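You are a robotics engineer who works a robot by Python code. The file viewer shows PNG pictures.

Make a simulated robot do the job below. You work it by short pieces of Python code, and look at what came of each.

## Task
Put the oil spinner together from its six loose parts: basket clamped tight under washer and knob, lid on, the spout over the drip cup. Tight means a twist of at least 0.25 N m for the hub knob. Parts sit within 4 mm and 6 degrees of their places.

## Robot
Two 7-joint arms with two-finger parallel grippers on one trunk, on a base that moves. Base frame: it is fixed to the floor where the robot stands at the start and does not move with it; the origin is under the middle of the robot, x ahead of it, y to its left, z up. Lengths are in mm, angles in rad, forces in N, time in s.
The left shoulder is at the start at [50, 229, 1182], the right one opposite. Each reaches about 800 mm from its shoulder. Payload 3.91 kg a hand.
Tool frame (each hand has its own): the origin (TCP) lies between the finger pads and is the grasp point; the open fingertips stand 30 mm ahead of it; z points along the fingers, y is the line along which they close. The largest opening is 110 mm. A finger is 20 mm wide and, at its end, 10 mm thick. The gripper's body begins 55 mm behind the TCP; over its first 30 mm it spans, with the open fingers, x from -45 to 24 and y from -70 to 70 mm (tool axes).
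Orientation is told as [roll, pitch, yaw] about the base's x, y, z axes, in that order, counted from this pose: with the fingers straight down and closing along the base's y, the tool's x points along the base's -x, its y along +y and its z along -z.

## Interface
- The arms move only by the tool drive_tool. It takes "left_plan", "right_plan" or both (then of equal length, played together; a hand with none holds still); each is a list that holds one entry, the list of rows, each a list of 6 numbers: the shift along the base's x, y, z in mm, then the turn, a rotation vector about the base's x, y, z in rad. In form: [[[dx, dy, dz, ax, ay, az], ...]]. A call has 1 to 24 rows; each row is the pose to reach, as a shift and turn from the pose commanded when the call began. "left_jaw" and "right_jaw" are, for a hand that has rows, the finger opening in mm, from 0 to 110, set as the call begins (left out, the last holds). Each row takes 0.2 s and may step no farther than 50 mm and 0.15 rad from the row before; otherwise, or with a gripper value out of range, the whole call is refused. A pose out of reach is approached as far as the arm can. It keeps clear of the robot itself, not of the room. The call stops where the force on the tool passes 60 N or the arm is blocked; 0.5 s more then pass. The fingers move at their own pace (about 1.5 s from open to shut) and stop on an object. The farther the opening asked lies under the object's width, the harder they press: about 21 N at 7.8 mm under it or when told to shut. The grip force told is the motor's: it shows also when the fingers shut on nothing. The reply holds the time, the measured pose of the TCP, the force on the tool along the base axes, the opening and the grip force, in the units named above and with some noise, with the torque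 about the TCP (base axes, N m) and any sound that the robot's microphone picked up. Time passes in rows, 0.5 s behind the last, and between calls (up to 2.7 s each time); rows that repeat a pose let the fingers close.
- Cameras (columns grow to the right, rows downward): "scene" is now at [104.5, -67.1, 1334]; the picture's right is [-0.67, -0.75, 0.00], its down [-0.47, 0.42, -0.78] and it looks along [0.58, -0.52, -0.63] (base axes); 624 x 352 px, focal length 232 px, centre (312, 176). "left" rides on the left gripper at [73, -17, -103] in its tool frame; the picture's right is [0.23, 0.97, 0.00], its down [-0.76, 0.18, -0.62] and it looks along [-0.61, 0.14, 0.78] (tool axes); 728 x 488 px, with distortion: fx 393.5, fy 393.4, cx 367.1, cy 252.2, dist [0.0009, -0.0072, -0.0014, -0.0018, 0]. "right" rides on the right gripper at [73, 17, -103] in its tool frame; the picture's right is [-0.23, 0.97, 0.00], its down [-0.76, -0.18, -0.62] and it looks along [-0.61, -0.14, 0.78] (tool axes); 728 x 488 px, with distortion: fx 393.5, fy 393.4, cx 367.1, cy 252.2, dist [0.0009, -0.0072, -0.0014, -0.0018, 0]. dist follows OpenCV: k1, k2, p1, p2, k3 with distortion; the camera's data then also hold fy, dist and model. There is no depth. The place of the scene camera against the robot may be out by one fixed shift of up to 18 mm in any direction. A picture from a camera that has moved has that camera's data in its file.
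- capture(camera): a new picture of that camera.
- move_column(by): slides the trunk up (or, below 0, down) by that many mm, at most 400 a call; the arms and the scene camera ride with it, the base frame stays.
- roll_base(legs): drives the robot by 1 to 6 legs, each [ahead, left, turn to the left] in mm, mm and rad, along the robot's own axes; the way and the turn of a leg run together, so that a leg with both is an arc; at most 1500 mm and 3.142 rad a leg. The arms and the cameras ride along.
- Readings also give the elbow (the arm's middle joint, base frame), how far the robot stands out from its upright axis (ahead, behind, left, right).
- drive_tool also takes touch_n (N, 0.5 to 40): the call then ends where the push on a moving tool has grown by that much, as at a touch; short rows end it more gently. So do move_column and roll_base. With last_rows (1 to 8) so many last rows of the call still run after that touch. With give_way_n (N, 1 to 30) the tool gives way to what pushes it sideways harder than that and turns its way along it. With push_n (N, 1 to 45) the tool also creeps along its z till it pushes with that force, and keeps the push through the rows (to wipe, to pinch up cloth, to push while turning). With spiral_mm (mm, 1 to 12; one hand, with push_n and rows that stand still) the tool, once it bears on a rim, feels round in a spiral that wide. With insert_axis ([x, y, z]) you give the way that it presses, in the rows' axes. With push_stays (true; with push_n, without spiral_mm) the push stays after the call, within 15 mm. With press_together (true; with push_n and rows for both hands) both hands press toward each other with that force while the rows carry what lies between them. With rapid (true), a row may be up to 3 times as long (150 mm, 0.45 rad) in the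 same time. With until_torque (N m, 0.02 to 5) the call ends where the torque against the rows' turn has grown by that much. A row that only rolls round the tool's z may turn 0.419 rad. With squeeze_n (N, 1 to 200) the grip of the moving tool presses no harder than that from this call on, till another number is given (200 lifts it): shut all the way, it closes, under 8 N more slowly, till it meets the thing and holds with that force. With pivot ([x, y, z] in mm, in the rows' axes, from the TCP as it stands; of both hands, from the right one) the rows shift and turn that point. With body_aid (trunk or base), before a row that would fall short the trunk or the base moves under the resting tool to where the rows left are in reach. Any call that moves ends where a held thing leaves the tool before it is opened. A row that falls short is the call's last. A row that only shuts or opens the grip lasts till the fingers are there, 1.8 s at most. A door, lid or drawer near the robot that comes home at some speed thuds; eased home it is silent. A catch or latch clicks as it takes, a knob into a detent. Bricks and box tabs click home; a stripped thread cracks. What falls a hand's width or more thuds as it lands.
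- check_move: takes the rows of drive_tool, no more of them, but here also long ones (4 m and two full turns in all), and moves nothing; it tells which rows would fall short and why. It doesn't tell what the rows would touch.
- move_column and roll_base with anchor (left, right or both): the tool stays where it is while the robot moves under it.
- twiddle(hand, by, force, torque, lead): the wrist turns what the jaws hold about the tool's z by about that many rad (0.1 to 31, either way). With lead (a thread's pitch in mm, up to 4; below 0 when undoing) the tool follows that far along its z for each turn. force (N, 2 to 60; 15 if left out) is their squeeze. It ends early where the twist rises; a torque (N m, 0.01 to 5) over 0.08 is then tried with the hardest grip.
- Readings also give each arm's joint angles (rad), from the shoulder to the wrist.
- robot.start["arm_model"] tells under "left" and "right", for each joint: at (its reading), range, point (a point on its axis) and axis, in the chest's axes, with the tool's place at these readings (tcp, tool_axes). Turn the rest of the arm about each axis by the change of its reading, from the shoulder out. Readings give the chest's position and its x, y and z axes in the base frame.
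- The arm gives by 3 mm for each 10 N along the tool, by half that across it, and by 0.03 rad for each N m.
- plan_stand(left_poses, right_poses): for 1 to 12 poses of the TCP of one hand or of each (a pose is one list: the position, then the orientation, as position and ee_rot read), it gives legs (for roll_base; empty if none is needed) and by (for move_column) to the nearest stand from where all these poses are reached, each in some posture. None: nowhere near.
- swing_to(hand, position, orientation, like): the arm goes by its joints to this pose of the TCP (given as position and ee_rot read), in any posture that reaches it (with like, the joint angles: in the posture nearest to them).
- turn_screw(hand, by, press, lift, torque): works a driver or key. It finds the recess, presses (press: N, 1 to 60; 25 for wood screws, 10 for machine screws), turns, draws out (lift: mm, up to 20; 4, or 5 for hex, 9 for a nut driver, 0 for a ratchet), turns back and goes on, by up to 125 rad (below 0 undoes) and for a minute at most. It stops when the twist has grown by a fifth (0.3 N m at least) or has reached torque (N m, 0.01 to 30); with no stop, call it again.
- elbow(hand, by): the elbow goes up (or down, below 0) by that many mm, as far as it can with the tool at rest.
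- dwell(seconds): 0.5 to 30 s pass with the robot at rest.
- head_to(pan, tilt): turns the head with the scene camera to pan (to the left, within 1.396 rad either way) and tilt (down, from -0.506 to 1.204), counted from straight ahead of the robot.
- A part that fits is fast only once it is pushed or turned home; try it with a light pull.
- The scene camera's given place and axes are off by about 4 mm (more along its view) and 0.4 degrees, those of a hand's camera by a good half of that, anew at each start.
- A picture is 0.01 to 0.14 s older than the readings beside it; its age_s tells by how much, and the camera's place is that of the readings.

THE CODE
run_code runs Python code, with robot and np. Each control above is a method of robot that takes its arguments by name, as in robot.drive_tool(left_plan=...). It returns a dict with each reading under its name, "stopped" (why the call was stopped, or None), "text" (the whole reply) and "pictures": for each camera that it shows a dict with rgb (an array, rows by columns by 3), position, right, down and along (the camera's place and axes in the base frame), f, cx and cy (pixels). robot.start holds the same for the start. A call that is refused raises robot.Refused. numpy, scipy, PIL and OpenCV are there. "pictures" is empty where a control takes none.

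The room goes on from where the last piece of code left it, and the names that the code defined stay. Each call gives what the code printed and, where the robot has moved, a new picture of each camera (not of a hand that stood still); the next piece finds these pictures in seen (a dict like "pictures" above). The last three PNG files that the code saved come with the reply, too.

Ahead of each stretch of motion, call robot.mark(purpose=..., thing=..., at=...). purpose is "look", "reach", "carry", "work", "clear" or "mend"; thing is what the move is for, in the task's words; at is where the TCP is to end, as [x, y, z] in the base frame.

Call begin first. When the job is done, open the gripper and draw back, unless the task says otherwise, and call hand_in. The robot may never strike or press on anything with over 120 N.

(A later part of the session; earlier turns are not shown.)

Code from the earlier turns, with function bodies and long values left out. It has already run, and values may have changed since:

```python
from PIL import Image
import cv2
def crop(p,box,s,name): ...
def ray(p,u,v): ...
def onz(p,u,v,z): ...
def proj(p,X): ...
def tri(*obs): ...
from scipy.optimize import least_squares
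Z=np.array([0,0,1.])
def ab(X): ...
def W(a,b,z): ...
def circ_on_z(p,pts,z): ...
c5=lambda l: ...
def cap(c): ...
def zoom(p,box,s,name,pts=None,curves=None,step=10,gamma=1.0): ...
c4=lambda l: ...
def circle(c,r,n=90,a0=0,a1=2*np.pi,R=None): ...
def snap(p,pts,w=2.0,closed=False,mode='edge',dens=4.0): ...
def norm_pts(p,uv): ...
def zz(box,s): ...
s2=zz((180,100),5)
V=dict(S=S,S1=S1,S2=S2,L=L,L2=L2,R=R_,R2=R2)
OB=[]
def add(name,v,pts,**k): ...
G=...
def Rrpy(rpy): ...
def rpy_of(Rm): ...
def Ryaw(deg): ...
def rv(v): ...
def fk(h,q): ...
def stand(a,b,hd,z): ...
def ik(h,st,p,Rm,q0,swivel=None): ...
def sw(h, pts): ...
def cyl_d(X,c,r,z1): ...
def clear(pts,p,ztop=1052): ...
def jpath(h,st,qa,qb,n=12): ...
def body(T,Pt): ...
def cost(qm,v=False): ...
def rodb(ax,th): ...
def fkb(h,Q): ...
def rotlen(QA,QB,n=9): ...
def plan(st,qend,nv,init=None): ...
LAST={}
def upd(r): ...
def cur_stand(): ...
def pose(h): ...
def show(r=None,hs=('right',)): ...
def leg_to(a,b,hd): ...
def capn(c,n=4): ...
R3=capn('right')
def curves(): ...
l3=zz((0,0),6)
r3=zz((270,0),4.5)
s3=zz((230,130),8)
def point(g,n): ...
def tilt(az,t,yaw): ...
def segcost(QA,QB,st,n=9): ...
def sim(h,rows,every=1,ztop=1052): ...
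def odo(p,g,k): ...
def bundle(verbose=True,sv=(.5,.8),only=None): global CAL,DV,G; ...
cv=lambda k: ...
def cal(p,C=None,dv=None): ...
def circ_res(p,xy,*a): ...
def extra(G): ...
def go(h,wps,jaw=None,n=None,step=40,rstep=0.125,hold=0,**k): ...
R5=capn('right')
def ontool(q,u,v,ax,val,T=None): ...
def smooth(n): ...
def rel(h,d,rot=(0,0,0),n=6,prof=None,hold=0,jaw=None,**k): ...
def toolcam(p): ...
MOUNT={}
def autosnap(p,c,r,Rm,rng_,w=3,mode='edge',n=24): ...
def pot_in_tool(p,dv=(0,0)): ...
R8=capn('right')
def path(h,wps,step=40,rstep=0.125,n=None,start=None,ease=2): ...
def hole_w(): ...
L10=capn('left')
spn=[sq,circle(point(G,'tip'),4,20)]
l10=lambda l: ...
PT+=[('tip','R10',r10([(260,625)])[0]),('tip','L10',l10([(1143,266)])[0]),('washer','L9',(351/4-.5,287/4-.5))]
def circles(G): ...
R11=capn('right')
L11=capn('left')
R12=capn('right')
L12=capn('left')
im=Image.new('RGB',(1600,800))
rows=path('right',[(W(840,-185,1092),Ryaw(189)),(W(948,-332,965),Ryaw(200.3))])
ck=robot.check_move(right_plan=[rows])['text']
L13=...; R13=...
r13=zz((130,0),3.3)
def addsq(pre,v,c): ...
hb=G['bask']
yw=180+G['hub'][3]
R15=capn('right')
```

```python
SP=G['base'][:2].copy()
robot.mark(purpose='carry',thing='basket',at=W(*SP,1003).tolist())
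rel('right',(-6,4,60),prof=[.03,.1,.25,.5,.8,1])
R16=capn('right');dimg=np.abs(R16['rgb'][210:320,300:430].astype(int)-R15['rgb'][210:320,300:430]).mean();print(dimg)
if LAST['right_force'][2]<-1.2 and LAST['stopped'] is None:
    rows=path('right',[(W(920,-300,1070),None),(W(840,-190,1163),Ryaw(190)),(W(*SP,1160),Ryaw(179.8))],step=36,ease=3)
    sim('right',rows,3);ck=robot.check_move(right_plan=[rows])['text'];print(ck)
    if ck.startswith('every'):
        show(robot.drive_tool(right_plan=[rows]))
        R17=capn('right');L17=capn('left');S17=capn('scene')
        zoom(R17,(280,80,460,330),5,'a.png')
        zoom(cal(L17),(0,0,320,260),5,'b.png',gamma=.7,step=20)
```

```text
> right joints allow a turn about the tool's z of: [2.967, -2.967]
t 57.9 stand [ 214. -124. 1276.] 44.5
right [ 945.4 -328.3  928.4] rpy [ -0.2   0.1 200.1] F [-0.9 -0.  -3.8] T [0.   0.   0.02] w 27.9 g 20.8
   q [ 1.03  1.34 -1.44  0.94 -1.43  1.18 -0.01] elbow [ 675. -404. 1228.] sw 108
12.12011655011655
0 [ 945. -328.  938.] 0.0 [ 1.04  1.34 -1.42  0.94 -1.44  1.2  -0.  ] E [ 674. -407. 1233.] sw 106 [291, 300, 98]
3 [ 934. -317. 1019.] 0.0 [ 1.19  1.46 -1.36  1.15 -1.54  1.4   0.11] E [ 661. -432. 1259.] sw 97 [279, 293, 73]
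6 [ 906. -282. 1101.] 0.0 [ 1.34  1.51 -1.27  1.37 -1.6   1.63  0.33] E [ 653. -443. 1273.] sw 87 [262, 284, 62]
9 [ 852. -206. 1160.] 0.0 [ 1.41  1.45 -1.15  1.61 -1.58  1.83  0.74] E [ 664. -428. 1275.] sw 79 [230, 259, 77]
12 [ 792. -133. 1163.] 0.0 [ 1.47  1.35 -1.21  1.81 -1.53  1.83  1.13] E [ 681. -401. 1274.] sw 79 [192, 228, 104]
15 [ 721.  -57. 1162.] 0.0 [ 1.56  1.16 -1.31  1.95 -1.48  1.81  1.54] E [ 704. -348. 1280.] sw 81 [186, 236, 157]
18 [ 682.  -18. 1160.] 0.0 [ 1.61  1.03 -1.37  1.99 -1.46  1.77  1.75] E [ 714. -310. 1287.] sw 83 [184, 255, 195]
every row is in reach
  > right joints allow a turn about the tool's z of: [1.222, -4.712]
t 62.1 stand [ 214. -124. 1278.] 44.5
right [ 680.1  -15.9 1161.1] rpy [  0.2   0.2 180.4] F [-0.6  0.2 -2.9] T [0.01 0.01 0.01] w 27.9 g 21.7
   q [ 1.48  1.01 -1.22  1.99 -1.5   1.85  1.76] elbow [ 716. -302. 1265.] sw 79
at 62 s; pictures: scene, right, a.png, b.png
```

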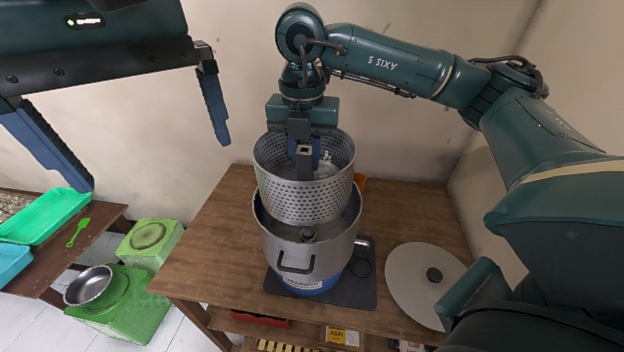

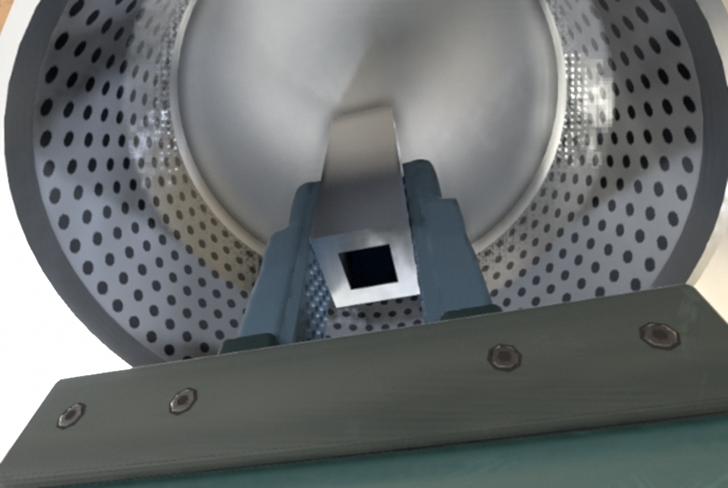

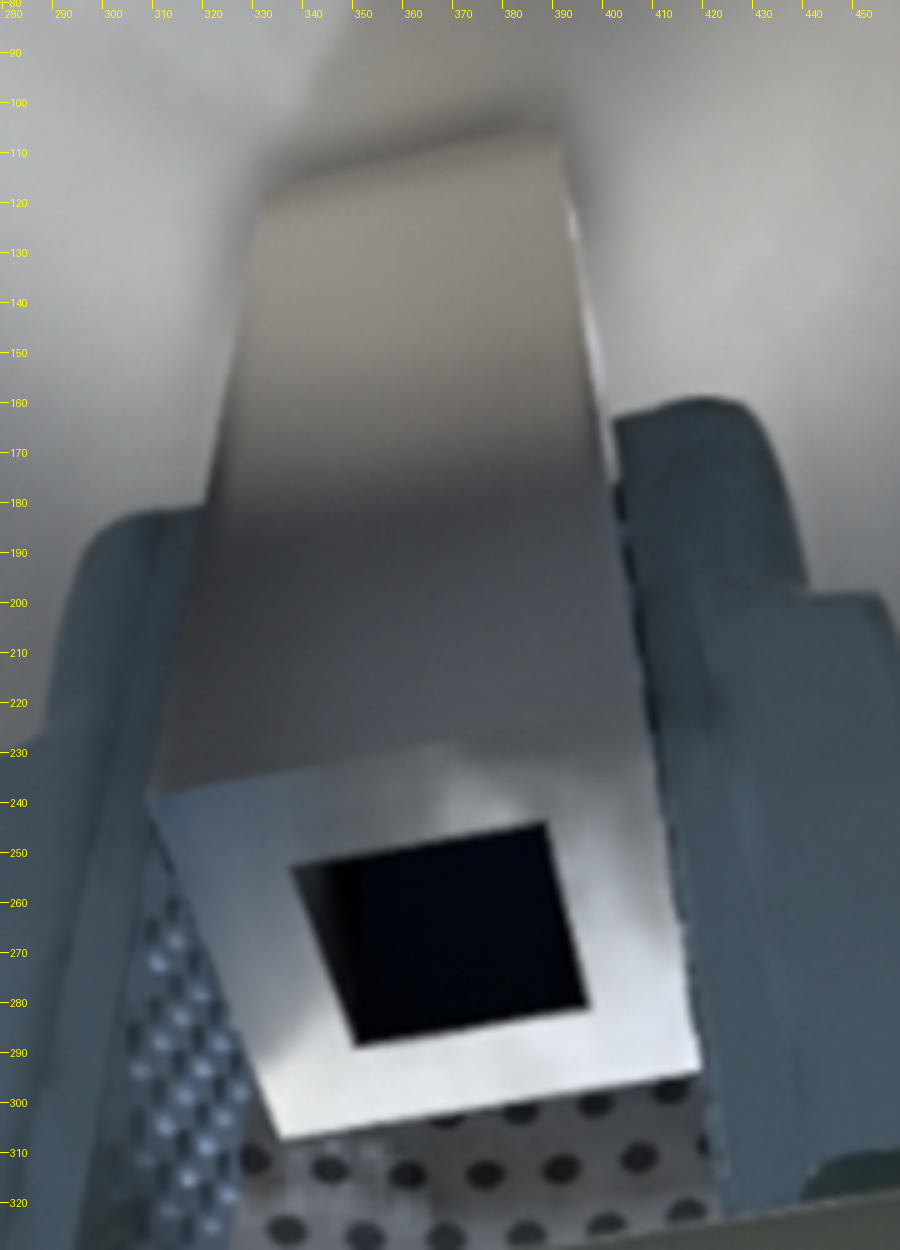

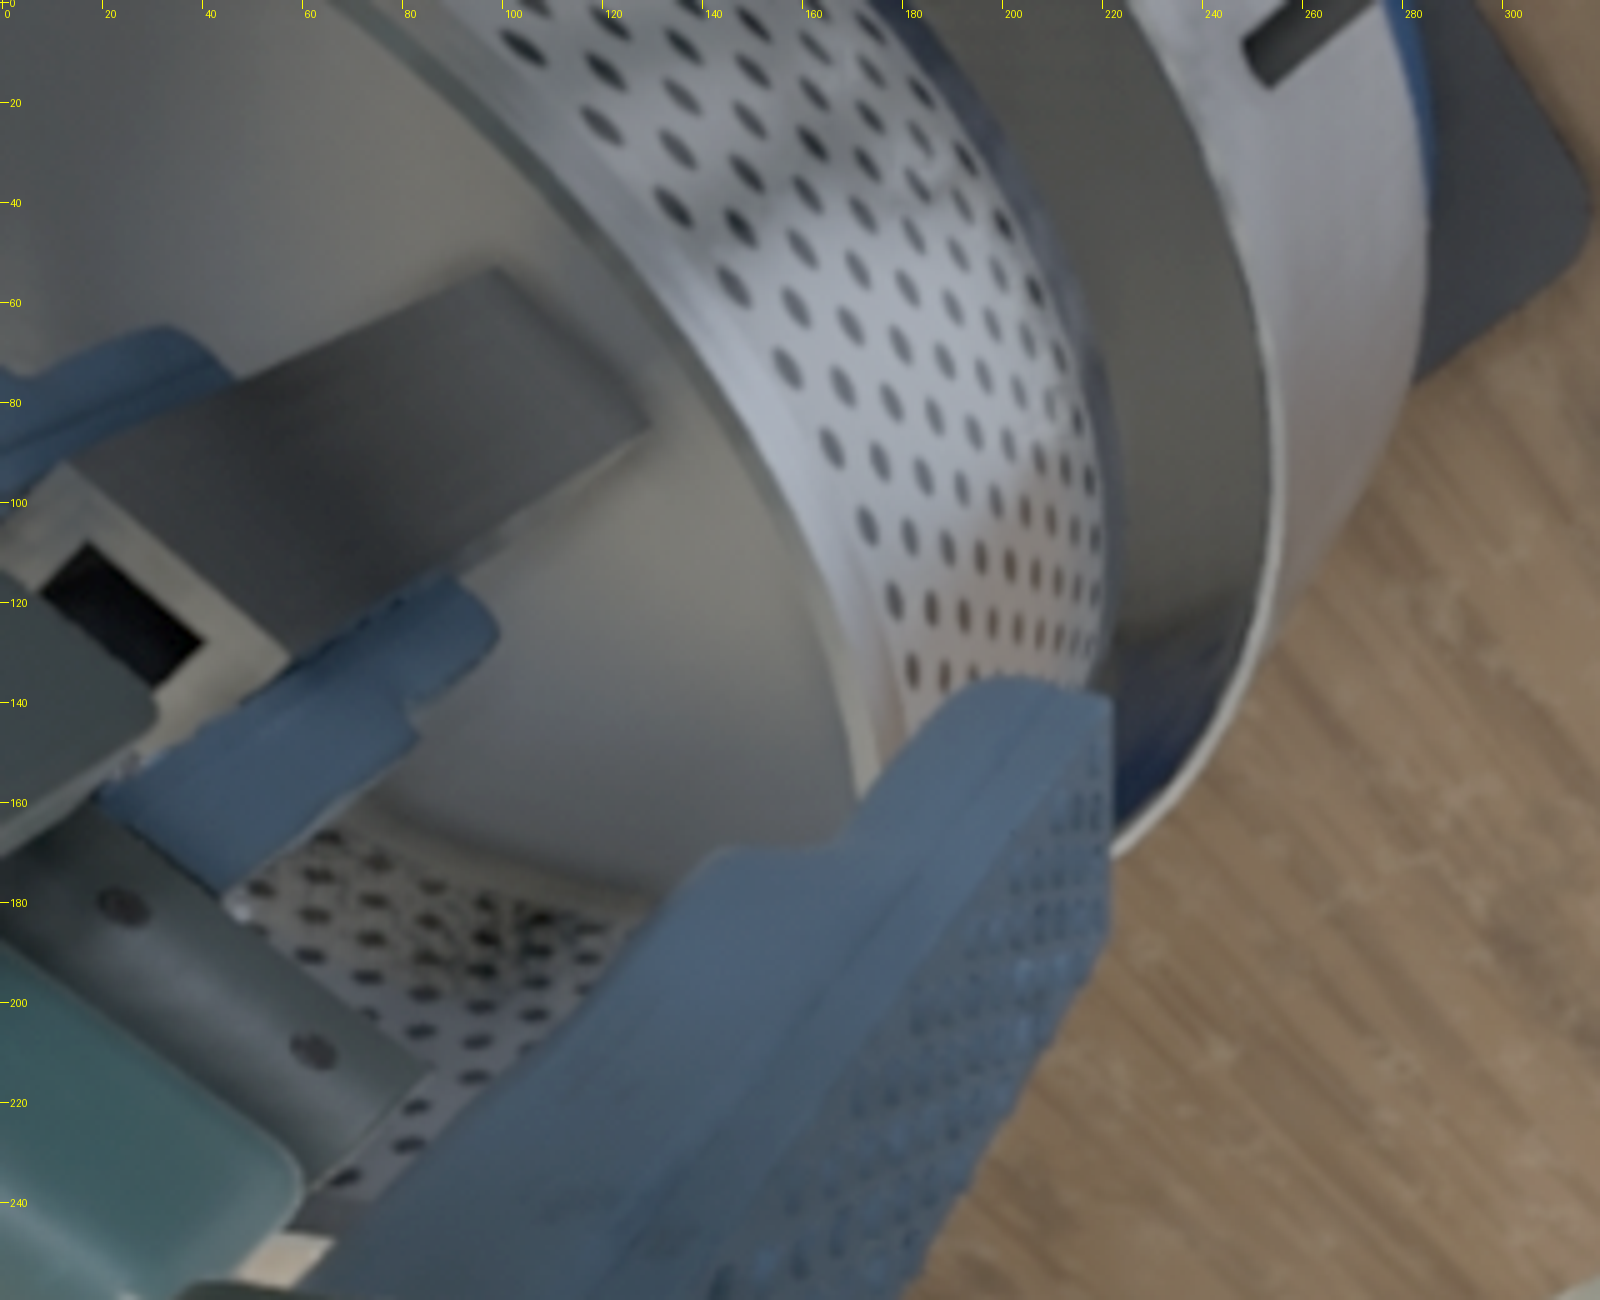

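```python
q=toolcam(R17);r17=zz((280,80),5)
ci=r17([(289,866),(547,820),(592,1009),(355,1049)]);co=r17([(147,795),(702,1071),(281,1141)])
sg=[(1,-1),(1,1),(-1,1),(-1,-1)]
def f(x):
    Rz=rv([0,0,x[3]]);X=[x[:3]+Rz@[s[0]*x[4]/2,s[1]*x[4]/2,0] for s in sg]+[x[:3]+Rz@[s[0]*14.15,s[1]*14.15,0] for s in (sg[0],sg[2],sg[3])]
    return (proj(q,X)-np.array(ci+co)).ravel()
o=least_squares(f,[0,0,-14,0,15]);print('hub in tool',o.x,o.fun.round(1))
I3=(np.zeros(3),np.eye(3))
print('hub foot',[ontool(q,*u,2,o.x[2]+95,I3).round(1) for u in r17([(263,190),(561,128)])])
l17=zz((0,0),5);ql=cal(L17)
print('left pose same?',ab(L17['position']),ab(L13['position']),ab(L12['position']),ab(L10['position']))
ql=cv('L10')
zt=1161+13.5
print('hub top by left',np.mean([ab(onz(ql,*u,zt)) for u in l17([(88,539),(207,643),(157,690),(38,594)])],0))
print('hub foot by left',[ab(onz(ql,*u,zt-95)) for u in l17([(497,266),(652,426)])])
sh=cv2.phaseCorrelate(L10['rgb'][0:130,330:700,1].astype(np.float32),L17['rgb'][0:130,330:700,1].astype(np.float32));print(sh)
print('cam-derived tcp',ab(R17['position']-R17['tool'][1]@np.array([73,17,-103])))
```

```text
hub in tool [ -3.553  -1.333 -12.925   0.011  15.237] [ 0.  -0.  -0.2  0.3 -0.3  0.5 -0.6  0.2  0.2  0.5  1.3 -0.4 -0.4 -1.1]
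hub foot [array([ 11.1, -15.1,  82.1]), array([10.5, 13.3, 82.1])]
left pose same? [ 457.768   22.757 1404.   ] [ 457.071   23.108 1404.8  ] [ 456.784   22.765 1404.7  ] [ 457.218   22.518 1403.8  ]
hub top by left [ 677.52   -15.962 1174.5  ]
hub foot by left [array([ 665.906,  -30.353, 1079.5  ]), array([ 665.711,   -2.764, 1079.5  ])]
((0.46925916209778507, 0.46393581934896133), 0.9955329921392747)
cam-derived tcp [ 680.552  -17.041 1162.158]
at 62 s; pictures: none, as the robot has not moved
```

```python
MOUNT['right']['position']=np.array([73,17,-103.]);MOUNT['left']['position']=np.array([73,-17,-103.])
robot.mark(purpose='carry',thing='basket',at=W(SP[0]+3,SP[1],1003).tolist())
d=(4.0,-1.2)
rows=[[*W(d[0]*t,d[1]*t,-z),0,0,-0.003*t] for t,z in zip([.7,1,1,1,1,1,1],[12,28,45,65,100,135,162])]
show(robot.drive_tool(right_plan=[rows],touch_n=10))
R18=capn('right');L18=capn('left')
```

```text
> right joints allow a turn about the tool's z of: [1.222, -4.712]
  > stopped in row 7 (right hand): the force on the tool changed by as much as was asked; the commanded pose now lies on the row's line, as far along as the tool got
STOPPED stopped in row 7 (right hand): the force on the tool changed by as much as was asked; the commanded pose now lies on the row's line, as far along as the tool got
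t 69.3 stand [ 214. -124. 1277.] 44.5
right [ 683.9  -17.8 1007.2] rpy [ -0.1   0.2 180. ] F [-2.7  2.2 -2.8] T [ 0.01 -0.02  0.05] w 27.9 g 21.1
   q [ 1.17  1.03 -1.36  1.98 -1.81  1.53  1.71] elbow [ 707. -317. 1212.] sw 85
at 69 s; pictures: scene, right
```

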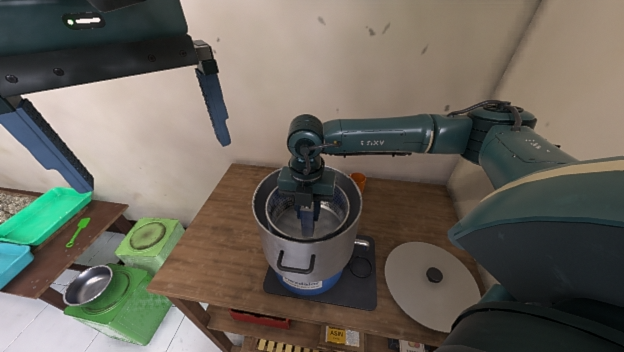

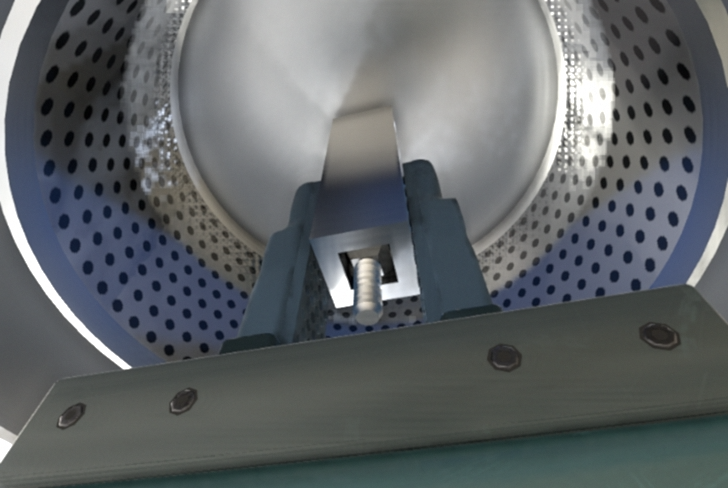

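```python
q=toolcam(R18)
im=Image.new('RGB',(1600,800))
for i,(p,c) in enumerate([(R3,(521,138)),(R13,(442,155)),(R5,(413,162)),(R8,(369,171)),(R3,(217,202)),(R13,(286,188)),(R3,(239,241)),(R13,(302,232))]):
    im.paste(zoom(p,(c[0]-20,c[1]-20,c[0]+20,c[1]+20),10,None,gamma=.7),(400*(i%4),400*(i//4)))
im.save('a.png')
zoom(R18,(300,210,440,340),8,'b.png')
potc=circle(W(*SP,1052.5),115.3)
zoom(cal(L18),(0,0,320,200),5,'c.png',gamma=.7,step=20,curves=[potc,circle(W(*SP,1029),91)])
print('handle',[(ab(x),e) for x,e in (tri((cv('S3'),*s3([(108,386)])[0]),(cv('S2'),*s2([(93,296)])[0]),(cv('L3'),*l3([(715,1172)])[0])),tri((cv('S3'),*s3([(820,358)])[0]),(cv('R3'),*r3([(418,1242)])[0])),tri((cv('S3'),*s3([(806,272)])[0]),(cv('R3'),*r3([(337,1345)])[0])))])
```

```text
handle [(array([910.75 , 373.379, 920.8  ]), [1.1, 0.6, 0.5]), (array([919.785,  87.922, 913.3  ]), [0.1, 0.1]), (array([972.217,  87.704, 916.8  ]), [0.2, 0.2])]
at 69 s; pictures: a.png, b.png, c.png
```

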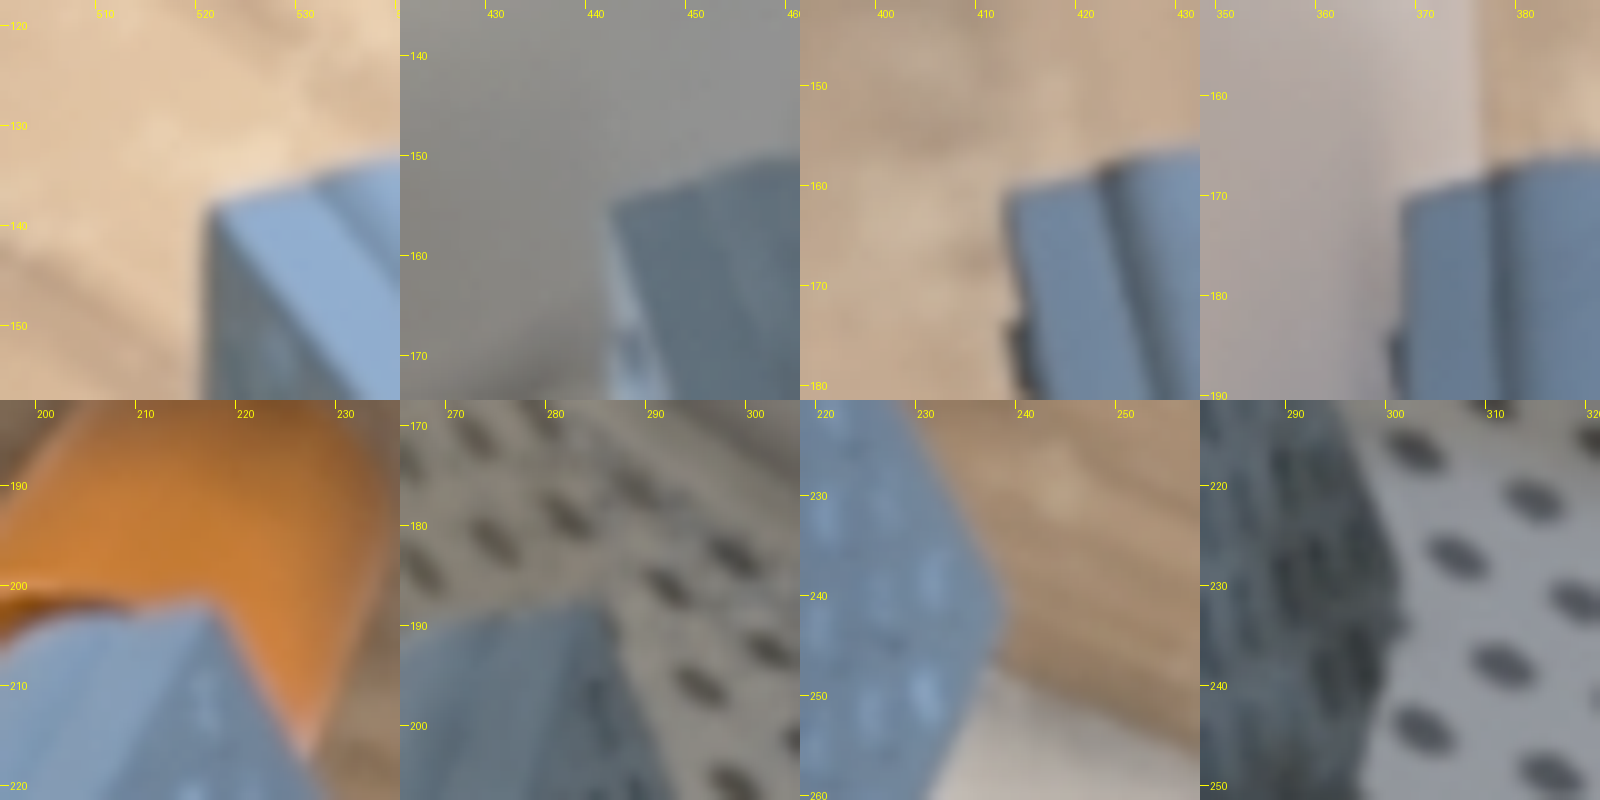

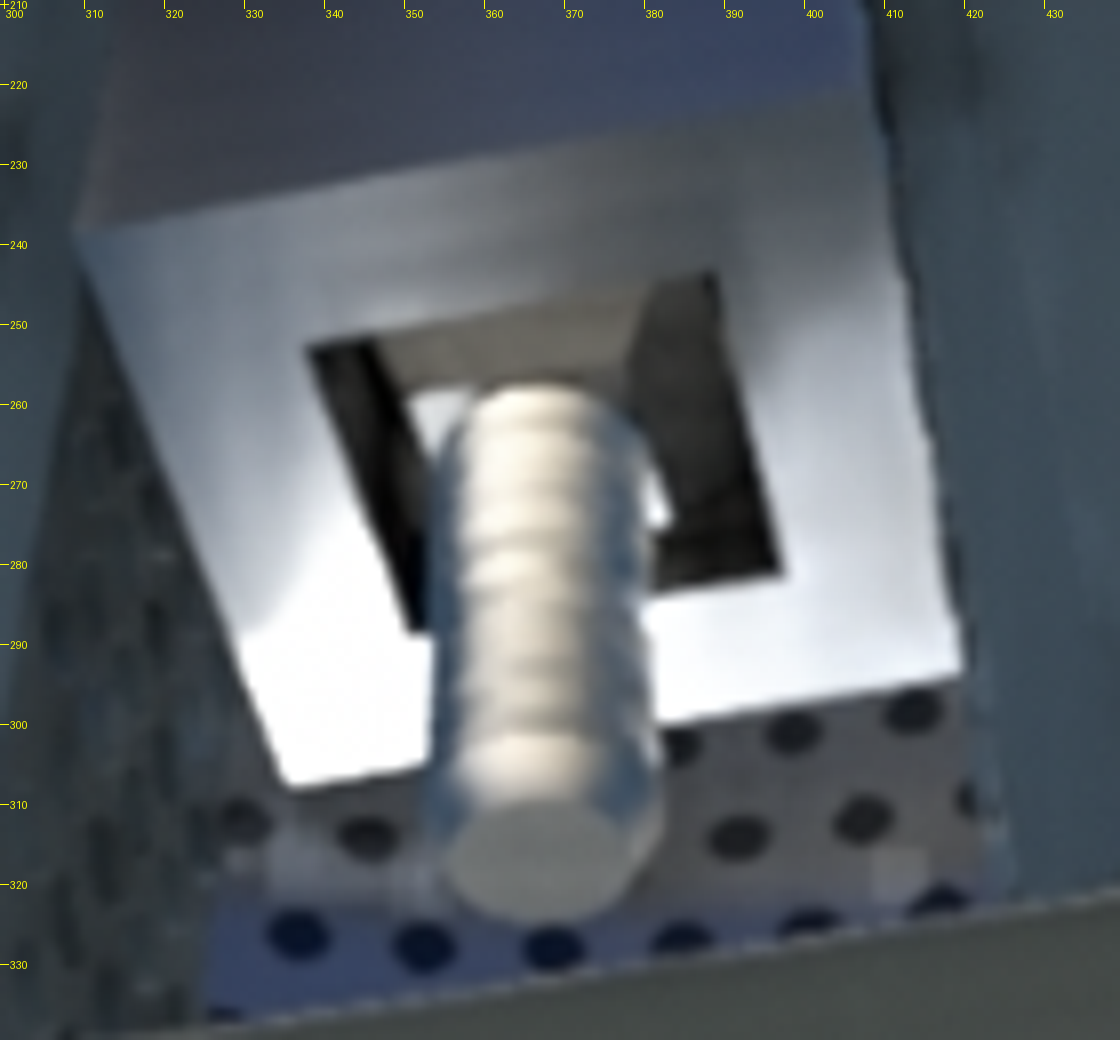

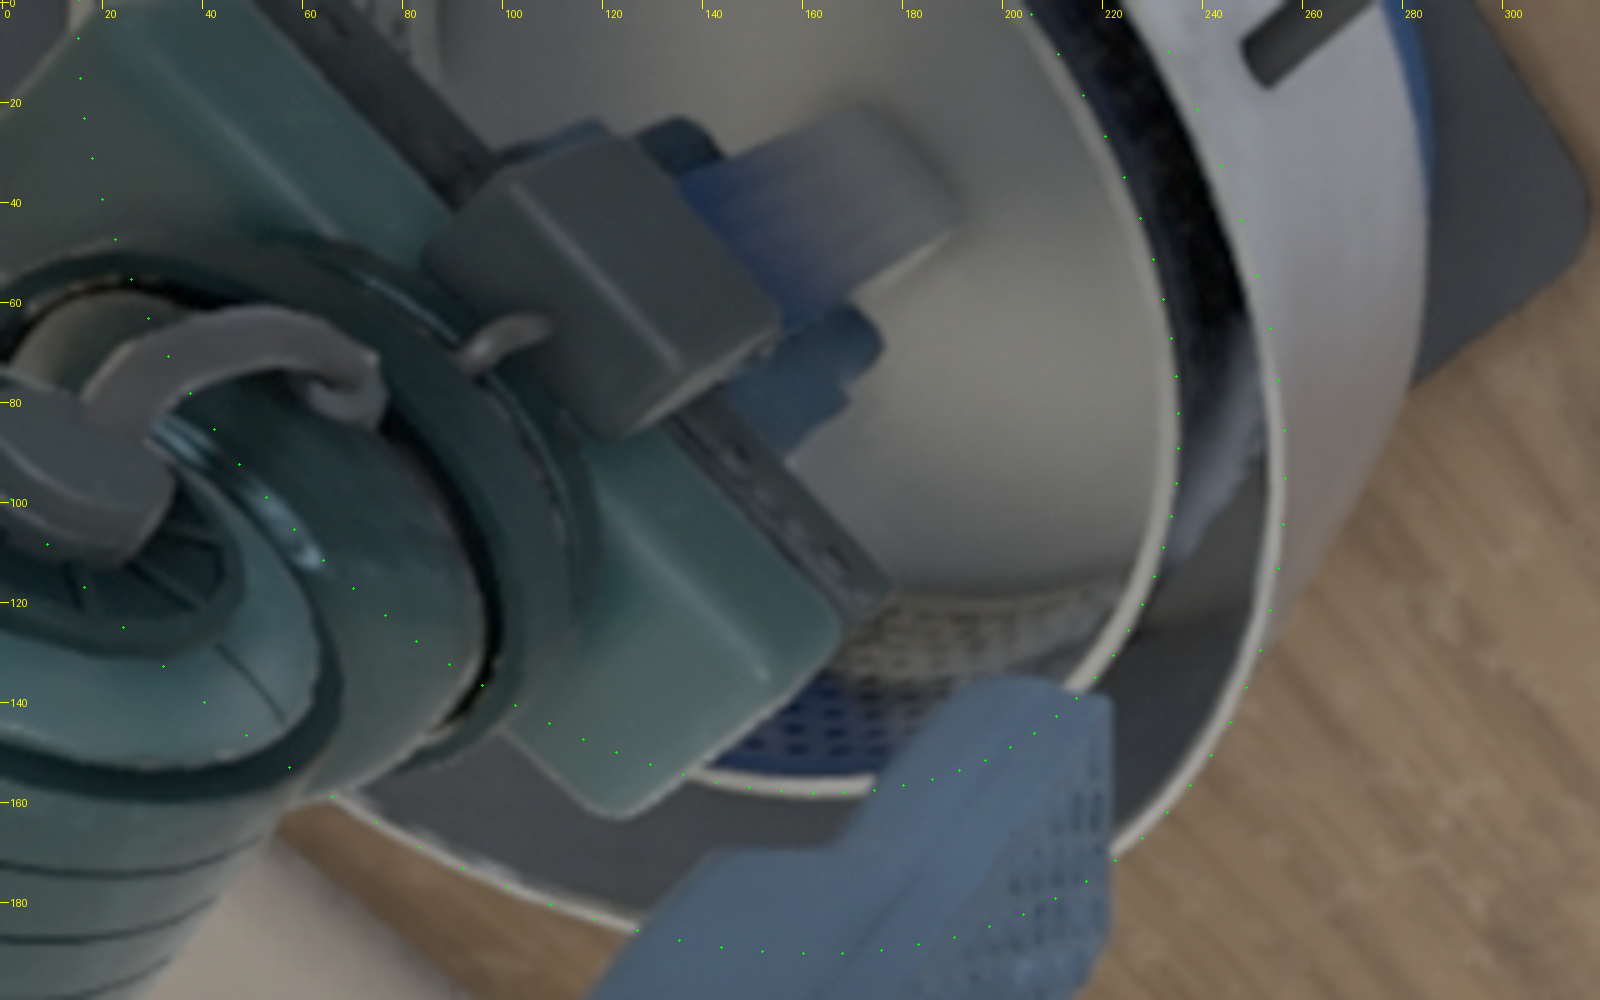

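```python
FO=[(1,1,110,(520.7,137.6)),(1,1,56.7,(442,154.7)),(1,1,35.5,(412.6,160.5)),(1,1,3.6,(368.3,170.3)),(1,-1,110,(217.5,201.2)),(1,-1,56.7,(285.8,186.7)),(-1,-1,110,(239.7,241)),(-1,-1,56.7,(302,229.5)),(-1,1,110,(520.7,188))]
o=least_squares(lambda x:(proj(q,[[x[0]+sx*x[3],x[1]+sy*(w/2+x[4]),x[2]] for sx,sy,w,_ in FO])-[f[3] for f in FO]).ravel(),[0,0,30,10,0]);print('tip centre, half width, gap',o.x,o.fun.round(1))
print('stud tip in tool',ontool(q,367,317,0,-2.9,I3))
Rw=tilt(135,11,135);print(ab(Rw[:,2]),ab(Rw[:,0]))
wc=W(*G['washer'][:2],786.5);pw=wc-Rw[:,2]*31.5
pre=pw-Rw[:,2]*75;hi=pw-Rw[:,2]*240
robot.mark(purpose='clear',thing='basket',at=W(684,-18,1105).tolist())
show(robot.drive_tool(right_plan=[[[0,0,z,0,0,0] for z in (-1.5,-1.5,6,35,72,98)]],right_jaw=62))
rows=path('right',[(W(850,-85,1105),tilt(135,7,150)),(hi,Rw),(pre,Rw)])
sim('right',rows,2);ck=robot.check_move(right_plan=[rows])['text'];print(ck)
if ck.startswith('every'):
    robot.mark(purpose='reach',thing='washer',at=pw.tolist())
    show(robot.drive_tool(right_plan=[rows]))
    R19=capn('right');L19=capn('left');V.update(R19=R19,L19=L19)
    zoom(cal(R19),(230,40,530,260),5,'a.png',curves=[circle(*circles(G)['washer'],40)],step=20)
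    zoom(cal(L19),(0,0,320,200),5,'b.png',gamma=.7,step=20,curves=[potc,circle(W(*SP,1029),91)])
```

```text
tip centre, half width, gap [-0.21   0.273 25.763  9.748  0.557] [ 0.4  0.1  0.4 -0.4 -0.4  0.1 -0.3 -0.4  0.6  0.1 -0.8  0.6  0.2  0.5
  0.3  0.  -0.3 -0.6]
stud tip in tool [ -2.9    -0.642 -32.365]
[-0.135  0.135 -0.982] [ 0.694 -0.694 -0.191]
  > right joints allow a turn about the tool's z of: [1.222, -4.712]
t 70.9 stand [ 214. -124. 1278.] 44.5
right [ 686.5  -20.1 1102. ] rpy [ -0.1   0.2 180.1] F [-0.3 -0.6 -0.3] T [ 0.02 -0.01 -0.01] w 62.0 g 0.1
   q [ 1.33  1.04 -1.23  2.01 -1.63  1.74  1.72] elbow [ 711. -317. 1246.] sw 80
0 [ 700.  -26. 1103.] 0.0 [ 1.31  1.07 -1.21  1.98 -1.63  1.74  1.7 ] E [ 709. -323. 1242.] sw 80 [127, 199, 182]
2 [ 763.  -54. 1104.] 0.0 [ 1.25  1.14 -1.11  1.8  -1.61  1.73  1.64] E [ 702. -347. 1240.] sw 78 [128, 165, 158]
4 [ 834.  -80. 1105.] 0.0 [ 1.23  1.15 -1.06  1.53 -1.61  1.73  1.6 ] E [ 701. -350. 1240.] sw 76 [140, 155, 155]
6 [ 908. -101. 1077.] 0.0 [ 1.26  1.06 -1.1   1.12 -1.63  1.68  1.51] E [ 708. -323. 1235.] sw 76 [168, 160, 182]
8 [ 922. -103. 1016.] 0.0 [ 1.18  1.01 -1.14  0.98 -1.6   1.55  1.49] E [ 708. -310. 1217.] sw 80 [155, 132, 195]
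10 [912. -94. 938.] 0.0 [ 1.06  0.94 -1.17  0.9  -1.6   1.39  1.46] E [ 703. -296. 1187.] sw 84 [138, 106, 209]
12 [900. -82. 891.] 0.0 [ 1.01  0.88 -1.22  0.85 -1.57  1.29  1.45] E [ 699. -282. 1170.] sw 87 [123, 99, 223]
every row is in reach
  > right joints allow a turn about the tool's z of: [1.396, -4.363]
t 74.5 stand [ 214. -124. 1277.] 44.5
right [899.4 -80.6 893.4] rpy [  0.  -10.9 134.8] F [ 0.1 -0.4  0.2] T [0.01 0.02 0.02] w 62.0 g 0.1
   q [ 1.03  0.89 -1.26  0.87 -1.55  1.28  1.47] elbow [ 701. -284. 1175.] sw 88
at 75 s; pictures: scene, right, a.png, b.png
```

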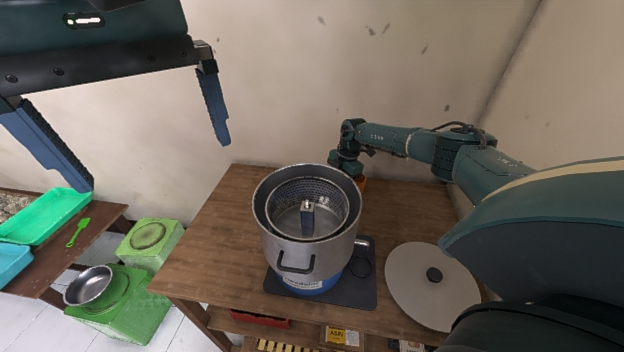

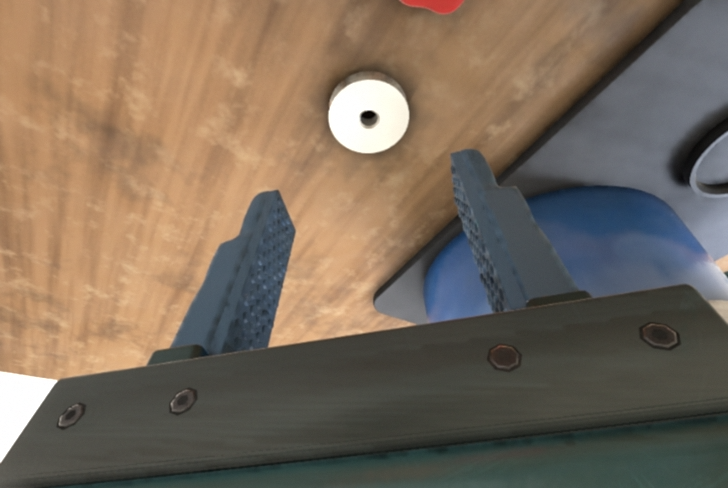

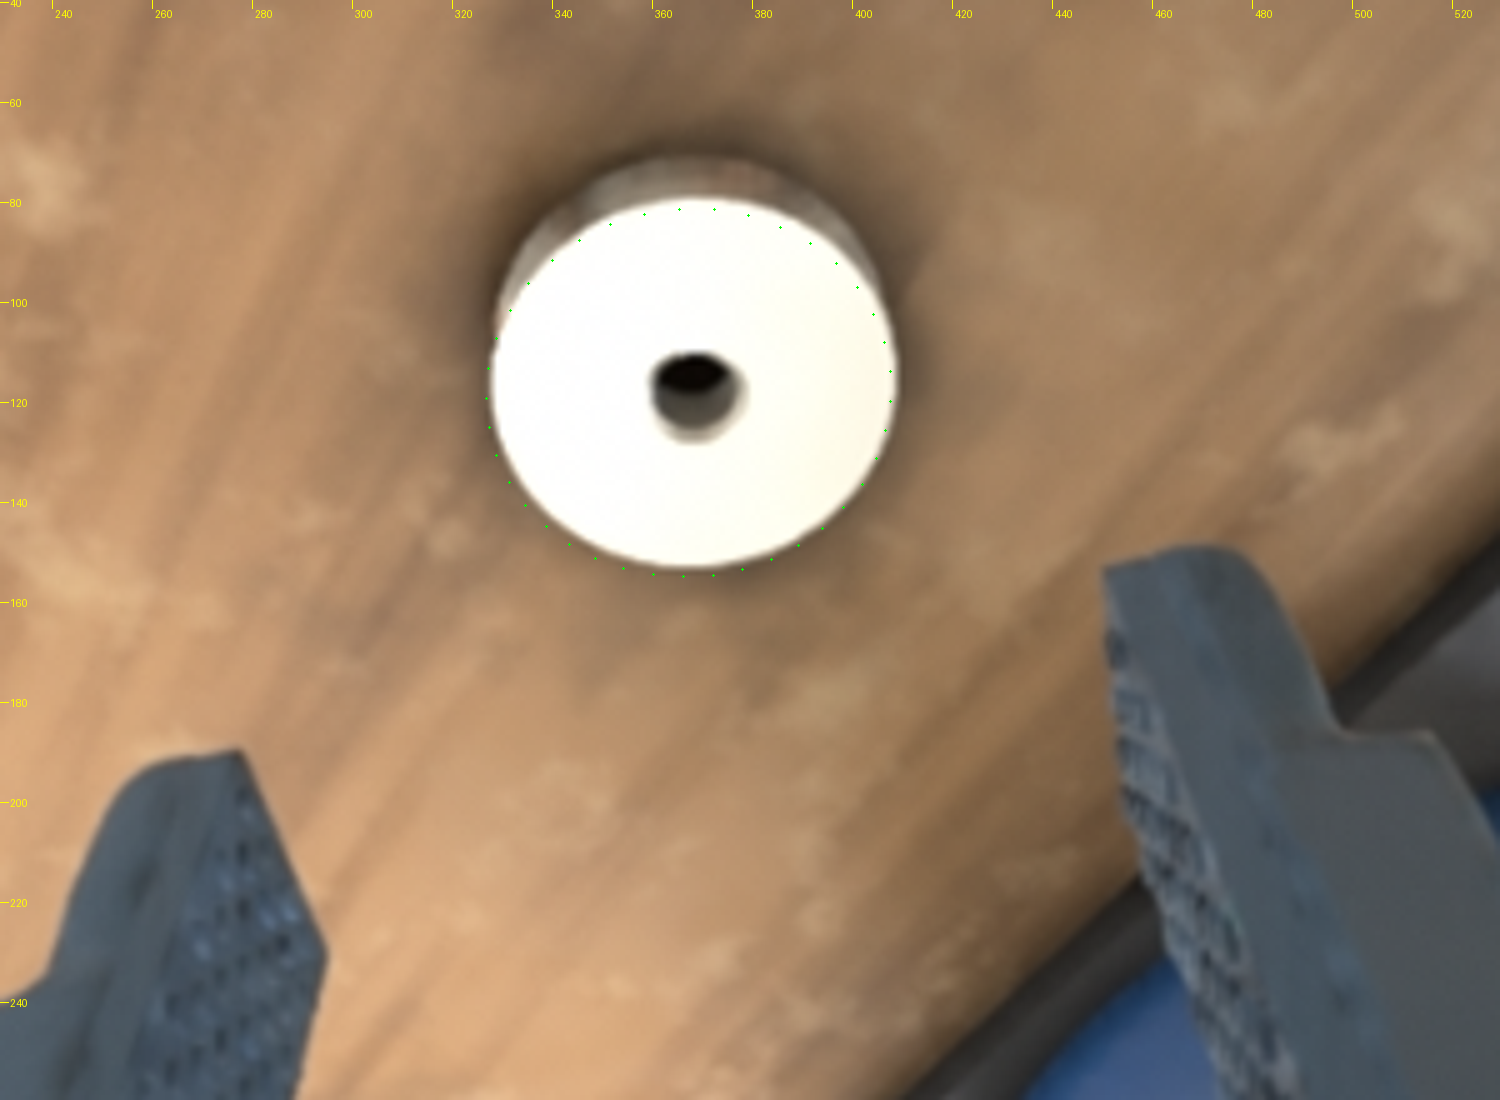

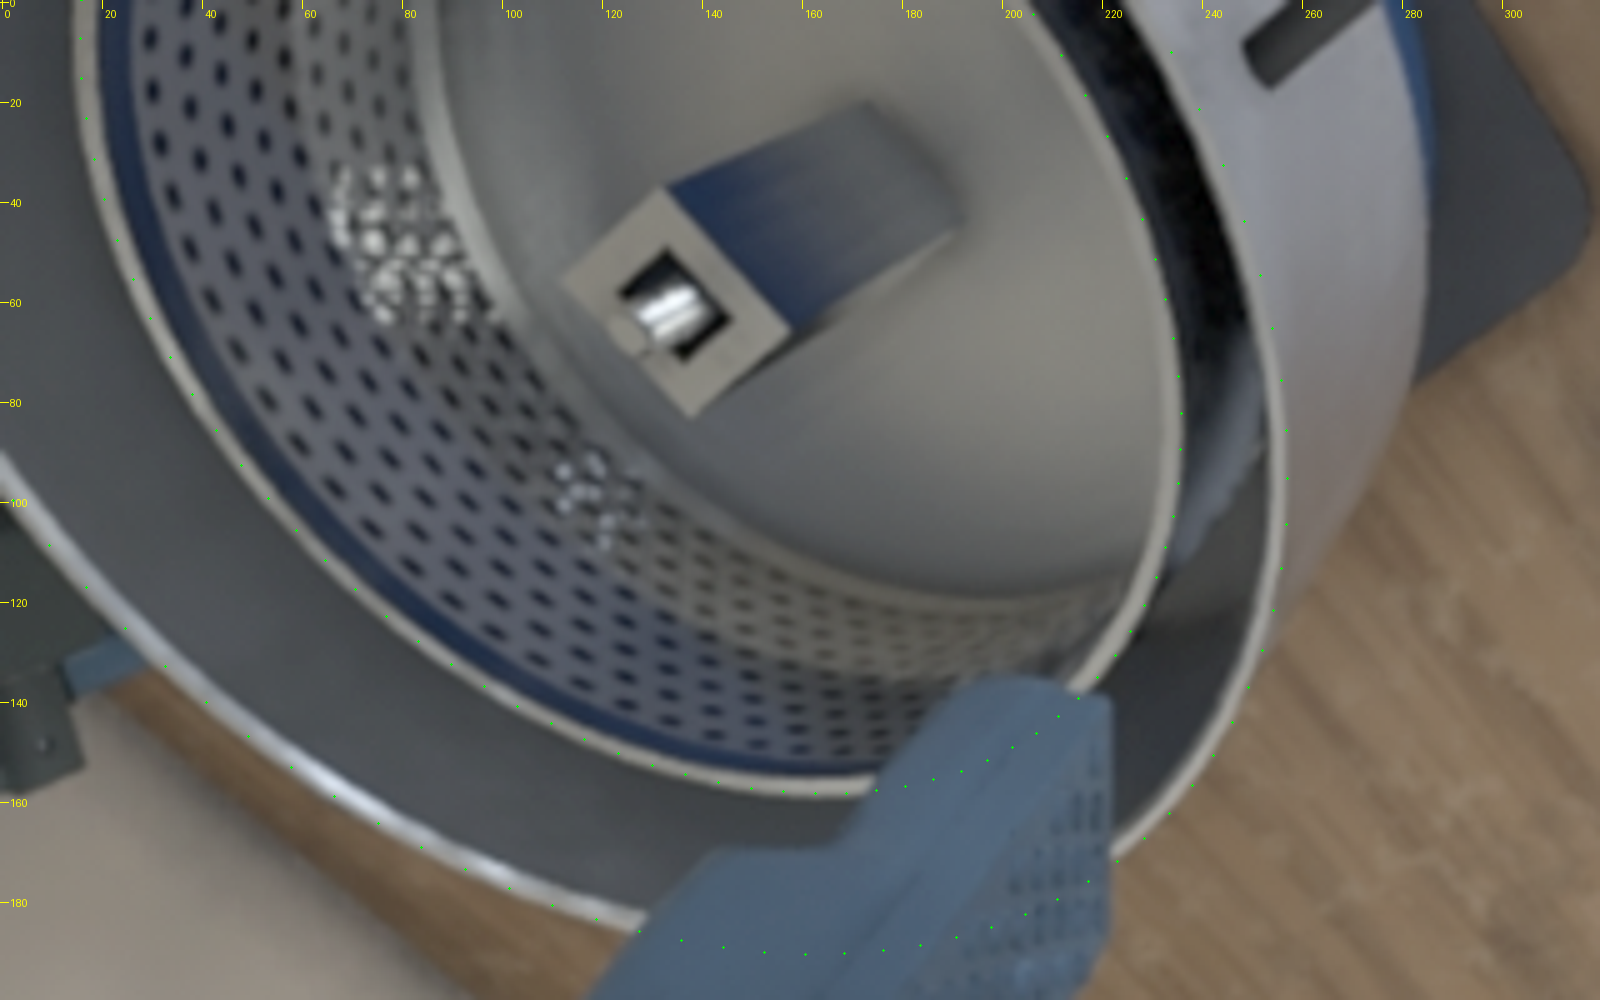

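```python
r19=zz((230,40),5)
add('washer','R19',r19([(490,385),(520,280),(600,215),(700,197),(800,220),(875,290),(898,385),(865,480),(790,545),(690,567),(590,545),(515,475)]),closed=True)
bundle(verbose=False,sv=(.8,1.5));print(G['washer'],DV['R19'])
q19=cal(R19);e=snap(R19,r19([(490,385),(520,280),(600,215),(700,197),(800,220),(875,290),(898,385),(865,480),(790,545),(690,567),(590,545),(515,475)]),closed=True)
cw,_=circ_on_z(q19,e,G['washer'][2]);print('washer here',ab([cw[0],cw[1],0]),cw[2])
eb=snap(R19,r19([(580,190),(640,162),(700,154),(770,165),(830,197)]),w=1.5)
o=least_squares(lambda z:circ_res(q19,norm_pts(R19,eb),[cw[0],cw[1],z[0]],cw[2]),[783]);print('washer bottom',o.x)
zt=o.x[0];p,Rm=pose('right')
pw=np.array([cw[0],cw[1],zt+2])-Rm[:,2]*27;print(ab(pw));d=pw-p;u=d/np.linalg.norm(d)
robot.mark(purpose='reach',thing='washer',at=pw.tolist())
show(robot.drive_tool(right_plan=[[[*((d-u*14)*s),0,0,0] for s in (.3,.72,1)]]))
show(robot.drive_tool(right_plan=[[[*(u*s),0,0,0] for s in (4,7,9,11,13,15,17,19)]],touch_n=3))
R20=capn('right')
```

```text
[885.644 -67.947 792.213  21.281] [-0.401  0.508  0.114 -0.444 -0.308 -0.123]
washer here [885.645 -68.823   0.   ] 21.239856688674294
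washer bottom [783.858]
[889.239 -72.441 812.372]
  > right joints allow a turn about the tool's z of: [1.571, -4.363]
t 75.6 stand [ 214. -124. 1277.] 44.5
right [889.1 -74.6 825.2] rpy [  0.  -11.  134.8] F [-0.9 -0.8 -0.8] T [-0.04  0.    0.02] w 62.0 g 0.1
   q [ 0.95  0.74 -1.26  0.65 -1.54  1.17  1.36] elbow [ 688. -250. 1138.] sw 89
  > right joints allow a turn about the tool's z of: [1.571, -4.189]
  > stopped in row 8 (right hand): the force on the tool changed by as much as was asked; the commanded pose now lies on the row's line, as far along as the tool got
STOPPED stopped in row 8 (right hand): the force on the tool changed by as much as was asked; the commanded pose now lies on the row's line, as far along as the tool got
t 77.8 stand [ 214. -124. 1277.] 44.5
right [888.7 -72.6 810.9] rpy [  0.  -10.9 134.8] F [ 0.4 -0.5  0. ] T [-0.   -0.02  0.  ] w 62.0 g 0.1
   q [ 0.94  0.7  -1.26  0.57 -1.53  1.15  1.32] elbow [ 685. -235. 1134.] sw 89
at 78 s; pictures: scene, right
```

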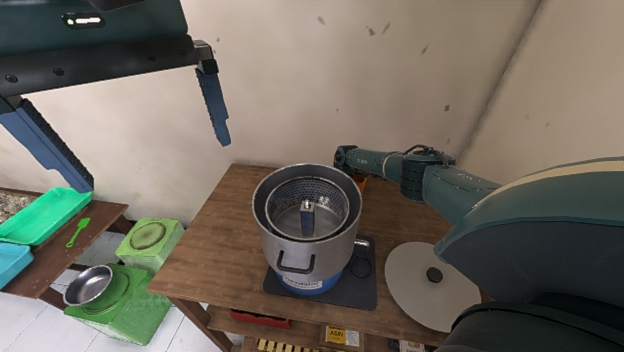

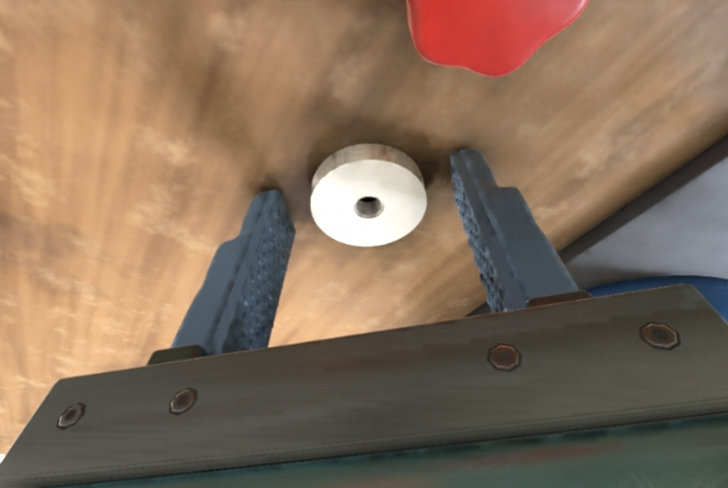

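```python
def ell(p,c,r,Rm,w=4,n=16,rng_=None):
    t=np.linspace(0,2*np.pi,n,endpoint=False) if rng_ is None else np.radians(np.linspace(*rng_,n))
    return snap(p,proj(p,c+r*(np.outer(np.cos(t),Rm[:,0])+np.outer(np.sin(t),Rm[:,1]))),w=w,closed=rng_ is None)
def washer_in_tool(p,x0=(0,0,18.5,0,-.19),w=6):
    q=toolcam(p);x=np.array(x0,float)
    for ww in (w,2):
        e=ell(q,x[:3],21.25,rv([x[3],x[4],0]),w=ww);xy=norm_pts(p,e)
        o=least_squares(lambda x:circ_res(q,xy,x[:3],21.25,rv([x[3],x[4],0])),x,loss='cauchy',f_scale=.5,x_scale=[1,1,1,.02,.02]);x=o.x
    nz=p['tool'][1]@rv([x[3],x[4],0])[:,2]
    print('washer in tool',x[:3].round(2),np.degrees(x[3:]).round(1),'rms',np.median(np.abs(o.fun)).round(2),len(e),'world tilt',np.degrees(ab(nz)[:2]).round(1));return x
p,Rm=pose('right');print(Rm.T@(-Z))
x0=[*(Rm.T@(W(885.6,-68.8,792.2)-p)),0,np.arcsin((Rm.T@(-Z))[0])]
xw=washer_in_tool(R20,x0)
show(robot.drive_tool(right_plan=[[[0,0,.3,0,0,0]]*3],right_jaw=0))
R21=capn('right');xw=washer_in_tool(R21,xw)
tgt=W(*SP,1039+9+8.5)-Rm@xw[:3];print(ab(tgt))
robot.mark(purpose='carry',thing='washer',at=(tgt-[0,0,28]).tolist())
if 38<LAST['right_grip_width']<45:
    p=pose('right')[0]
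    rows=path('right',[(p-Rm[:,2]*200,None),(W(860,-85,1105),None),(tgt+W(25,-8,25),None),(tgt,None)],ease=4,step=38)
    print(len(rows));sim('right',rows,3);ck=robot.check_move(right_plan=[rows])['text'];print(ck)
    if ck.startswith('every'):
        show(robot.drive_tool(right_plan=[rows]))
        R22=capn('right');L22=capn('left');S22=capn('scene');xw=washer_in_tool(R22,xw)
        zoom(cal(R22),(280,80,460,270),6,'a.png',curves=spn[1:])
        zoom(cal(L22),(40,0,240,160),7,'b.png',gamma=.7,curves=spn[1:])
```

```text
[0.189 0.    0.982]
washer in tool [-2.78 -0.11 21.01] [ 0.1 10.8] rms 0.1 40 world tilt [-0.   0.1]
  > right joints allow a turn about the tool's z of: [1.571, -4.189]
t 79.0 stand [ 214. -124. 1277.] 44.5
right [888.7 -72.7 810.9] rpy [  0.  -10.9 134.8] F [0.1 0.5 0.5] T [ 0.02 -0.01  0.  ] w 41.1 g 21.3
   q [ 0.94  0.7  -1.26  0.57 -1.53  1.15  1.32] elbow [ 688. -237. 1135.] sw 89
washer in tool [-2.99 -0.13 21.13] [-0.  10.9] rms 0.08 39 world tilt [ 0. -0.]
[ 686.907  -22.624 1076.688]
18
0 [892. -75. 819.] 0.0 [ 0.94  0.71 -1.25  0.59 -1.54  1.16  1.33] E [ 686. -241. 1137.] sw 89 [89, 90, 254]
3 [908. -90. 885.] 0.0 [ 1.04  0.86 -1.28  0.78 -1.52  1.27  1.4 ] E [ 701. -276. 1172.] sw 90 [131, 110, 229]
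6 [915. -99. 990.] 0.0 [ 1.2   1.01 -1.28  0.99 -1.53  1.45  1.51] E [ 708. -311. 1218.] sw 86 [143, 115, 194]
9 [ 875.  -89. 1098.] 0.0 [ 1.41  1.14 -1.31  1.3  -1.48  1.63  1.73] E [ 706. -342. 1259.] sw 82 [158, 160, 163]
12 [ 782.  -57. 1104.] 0.0 [ 1.41  1.2  -1.33  1.7  -1.45  1.58  2.07] E [ 699. -361. 1262.] sw 84 [127, 155, 144]
15 [ 701.  -27. 1095.] 0.0 [ 1.49  1.18 -1.45  1.96 -1.45  1.49  2.34] E [ 703. -352. 1268.] sw 87 [118, 186, 153]
17 [ 687.  -23. 1077.] 0.0 [ 1.46  1.16 -1.49  1.99 -1.49  1.43  2.39] E [ 704. -349. 1264.] sw 89 [99, 182, 156]
every row is in reach
  > right joints allow a turn about the tool's z of: [0.524, -5.411]
t 83.0 stand [ 214. -124. 1278.] 44.5
right [ 686.6  -21.7 1077.1] rpy [  0.2 -11.1 134.6] F [-0.3 -0.3 -0.4] T [-0.    0.01 -0.01] w 41.1 g 20.8
   q [ 1.24  1.14 -1.22  1.99 -1.54  1.53  2.4 ] elbow [ 702. -348. 1235.] sw 82
washer in tool [-3.11 -0.15 21.26] [-0.  10.7] rms 0.08 40 world tilt [-0.4  0.1]
at 83 s; pictures: scene, right, a.png, b.png
```

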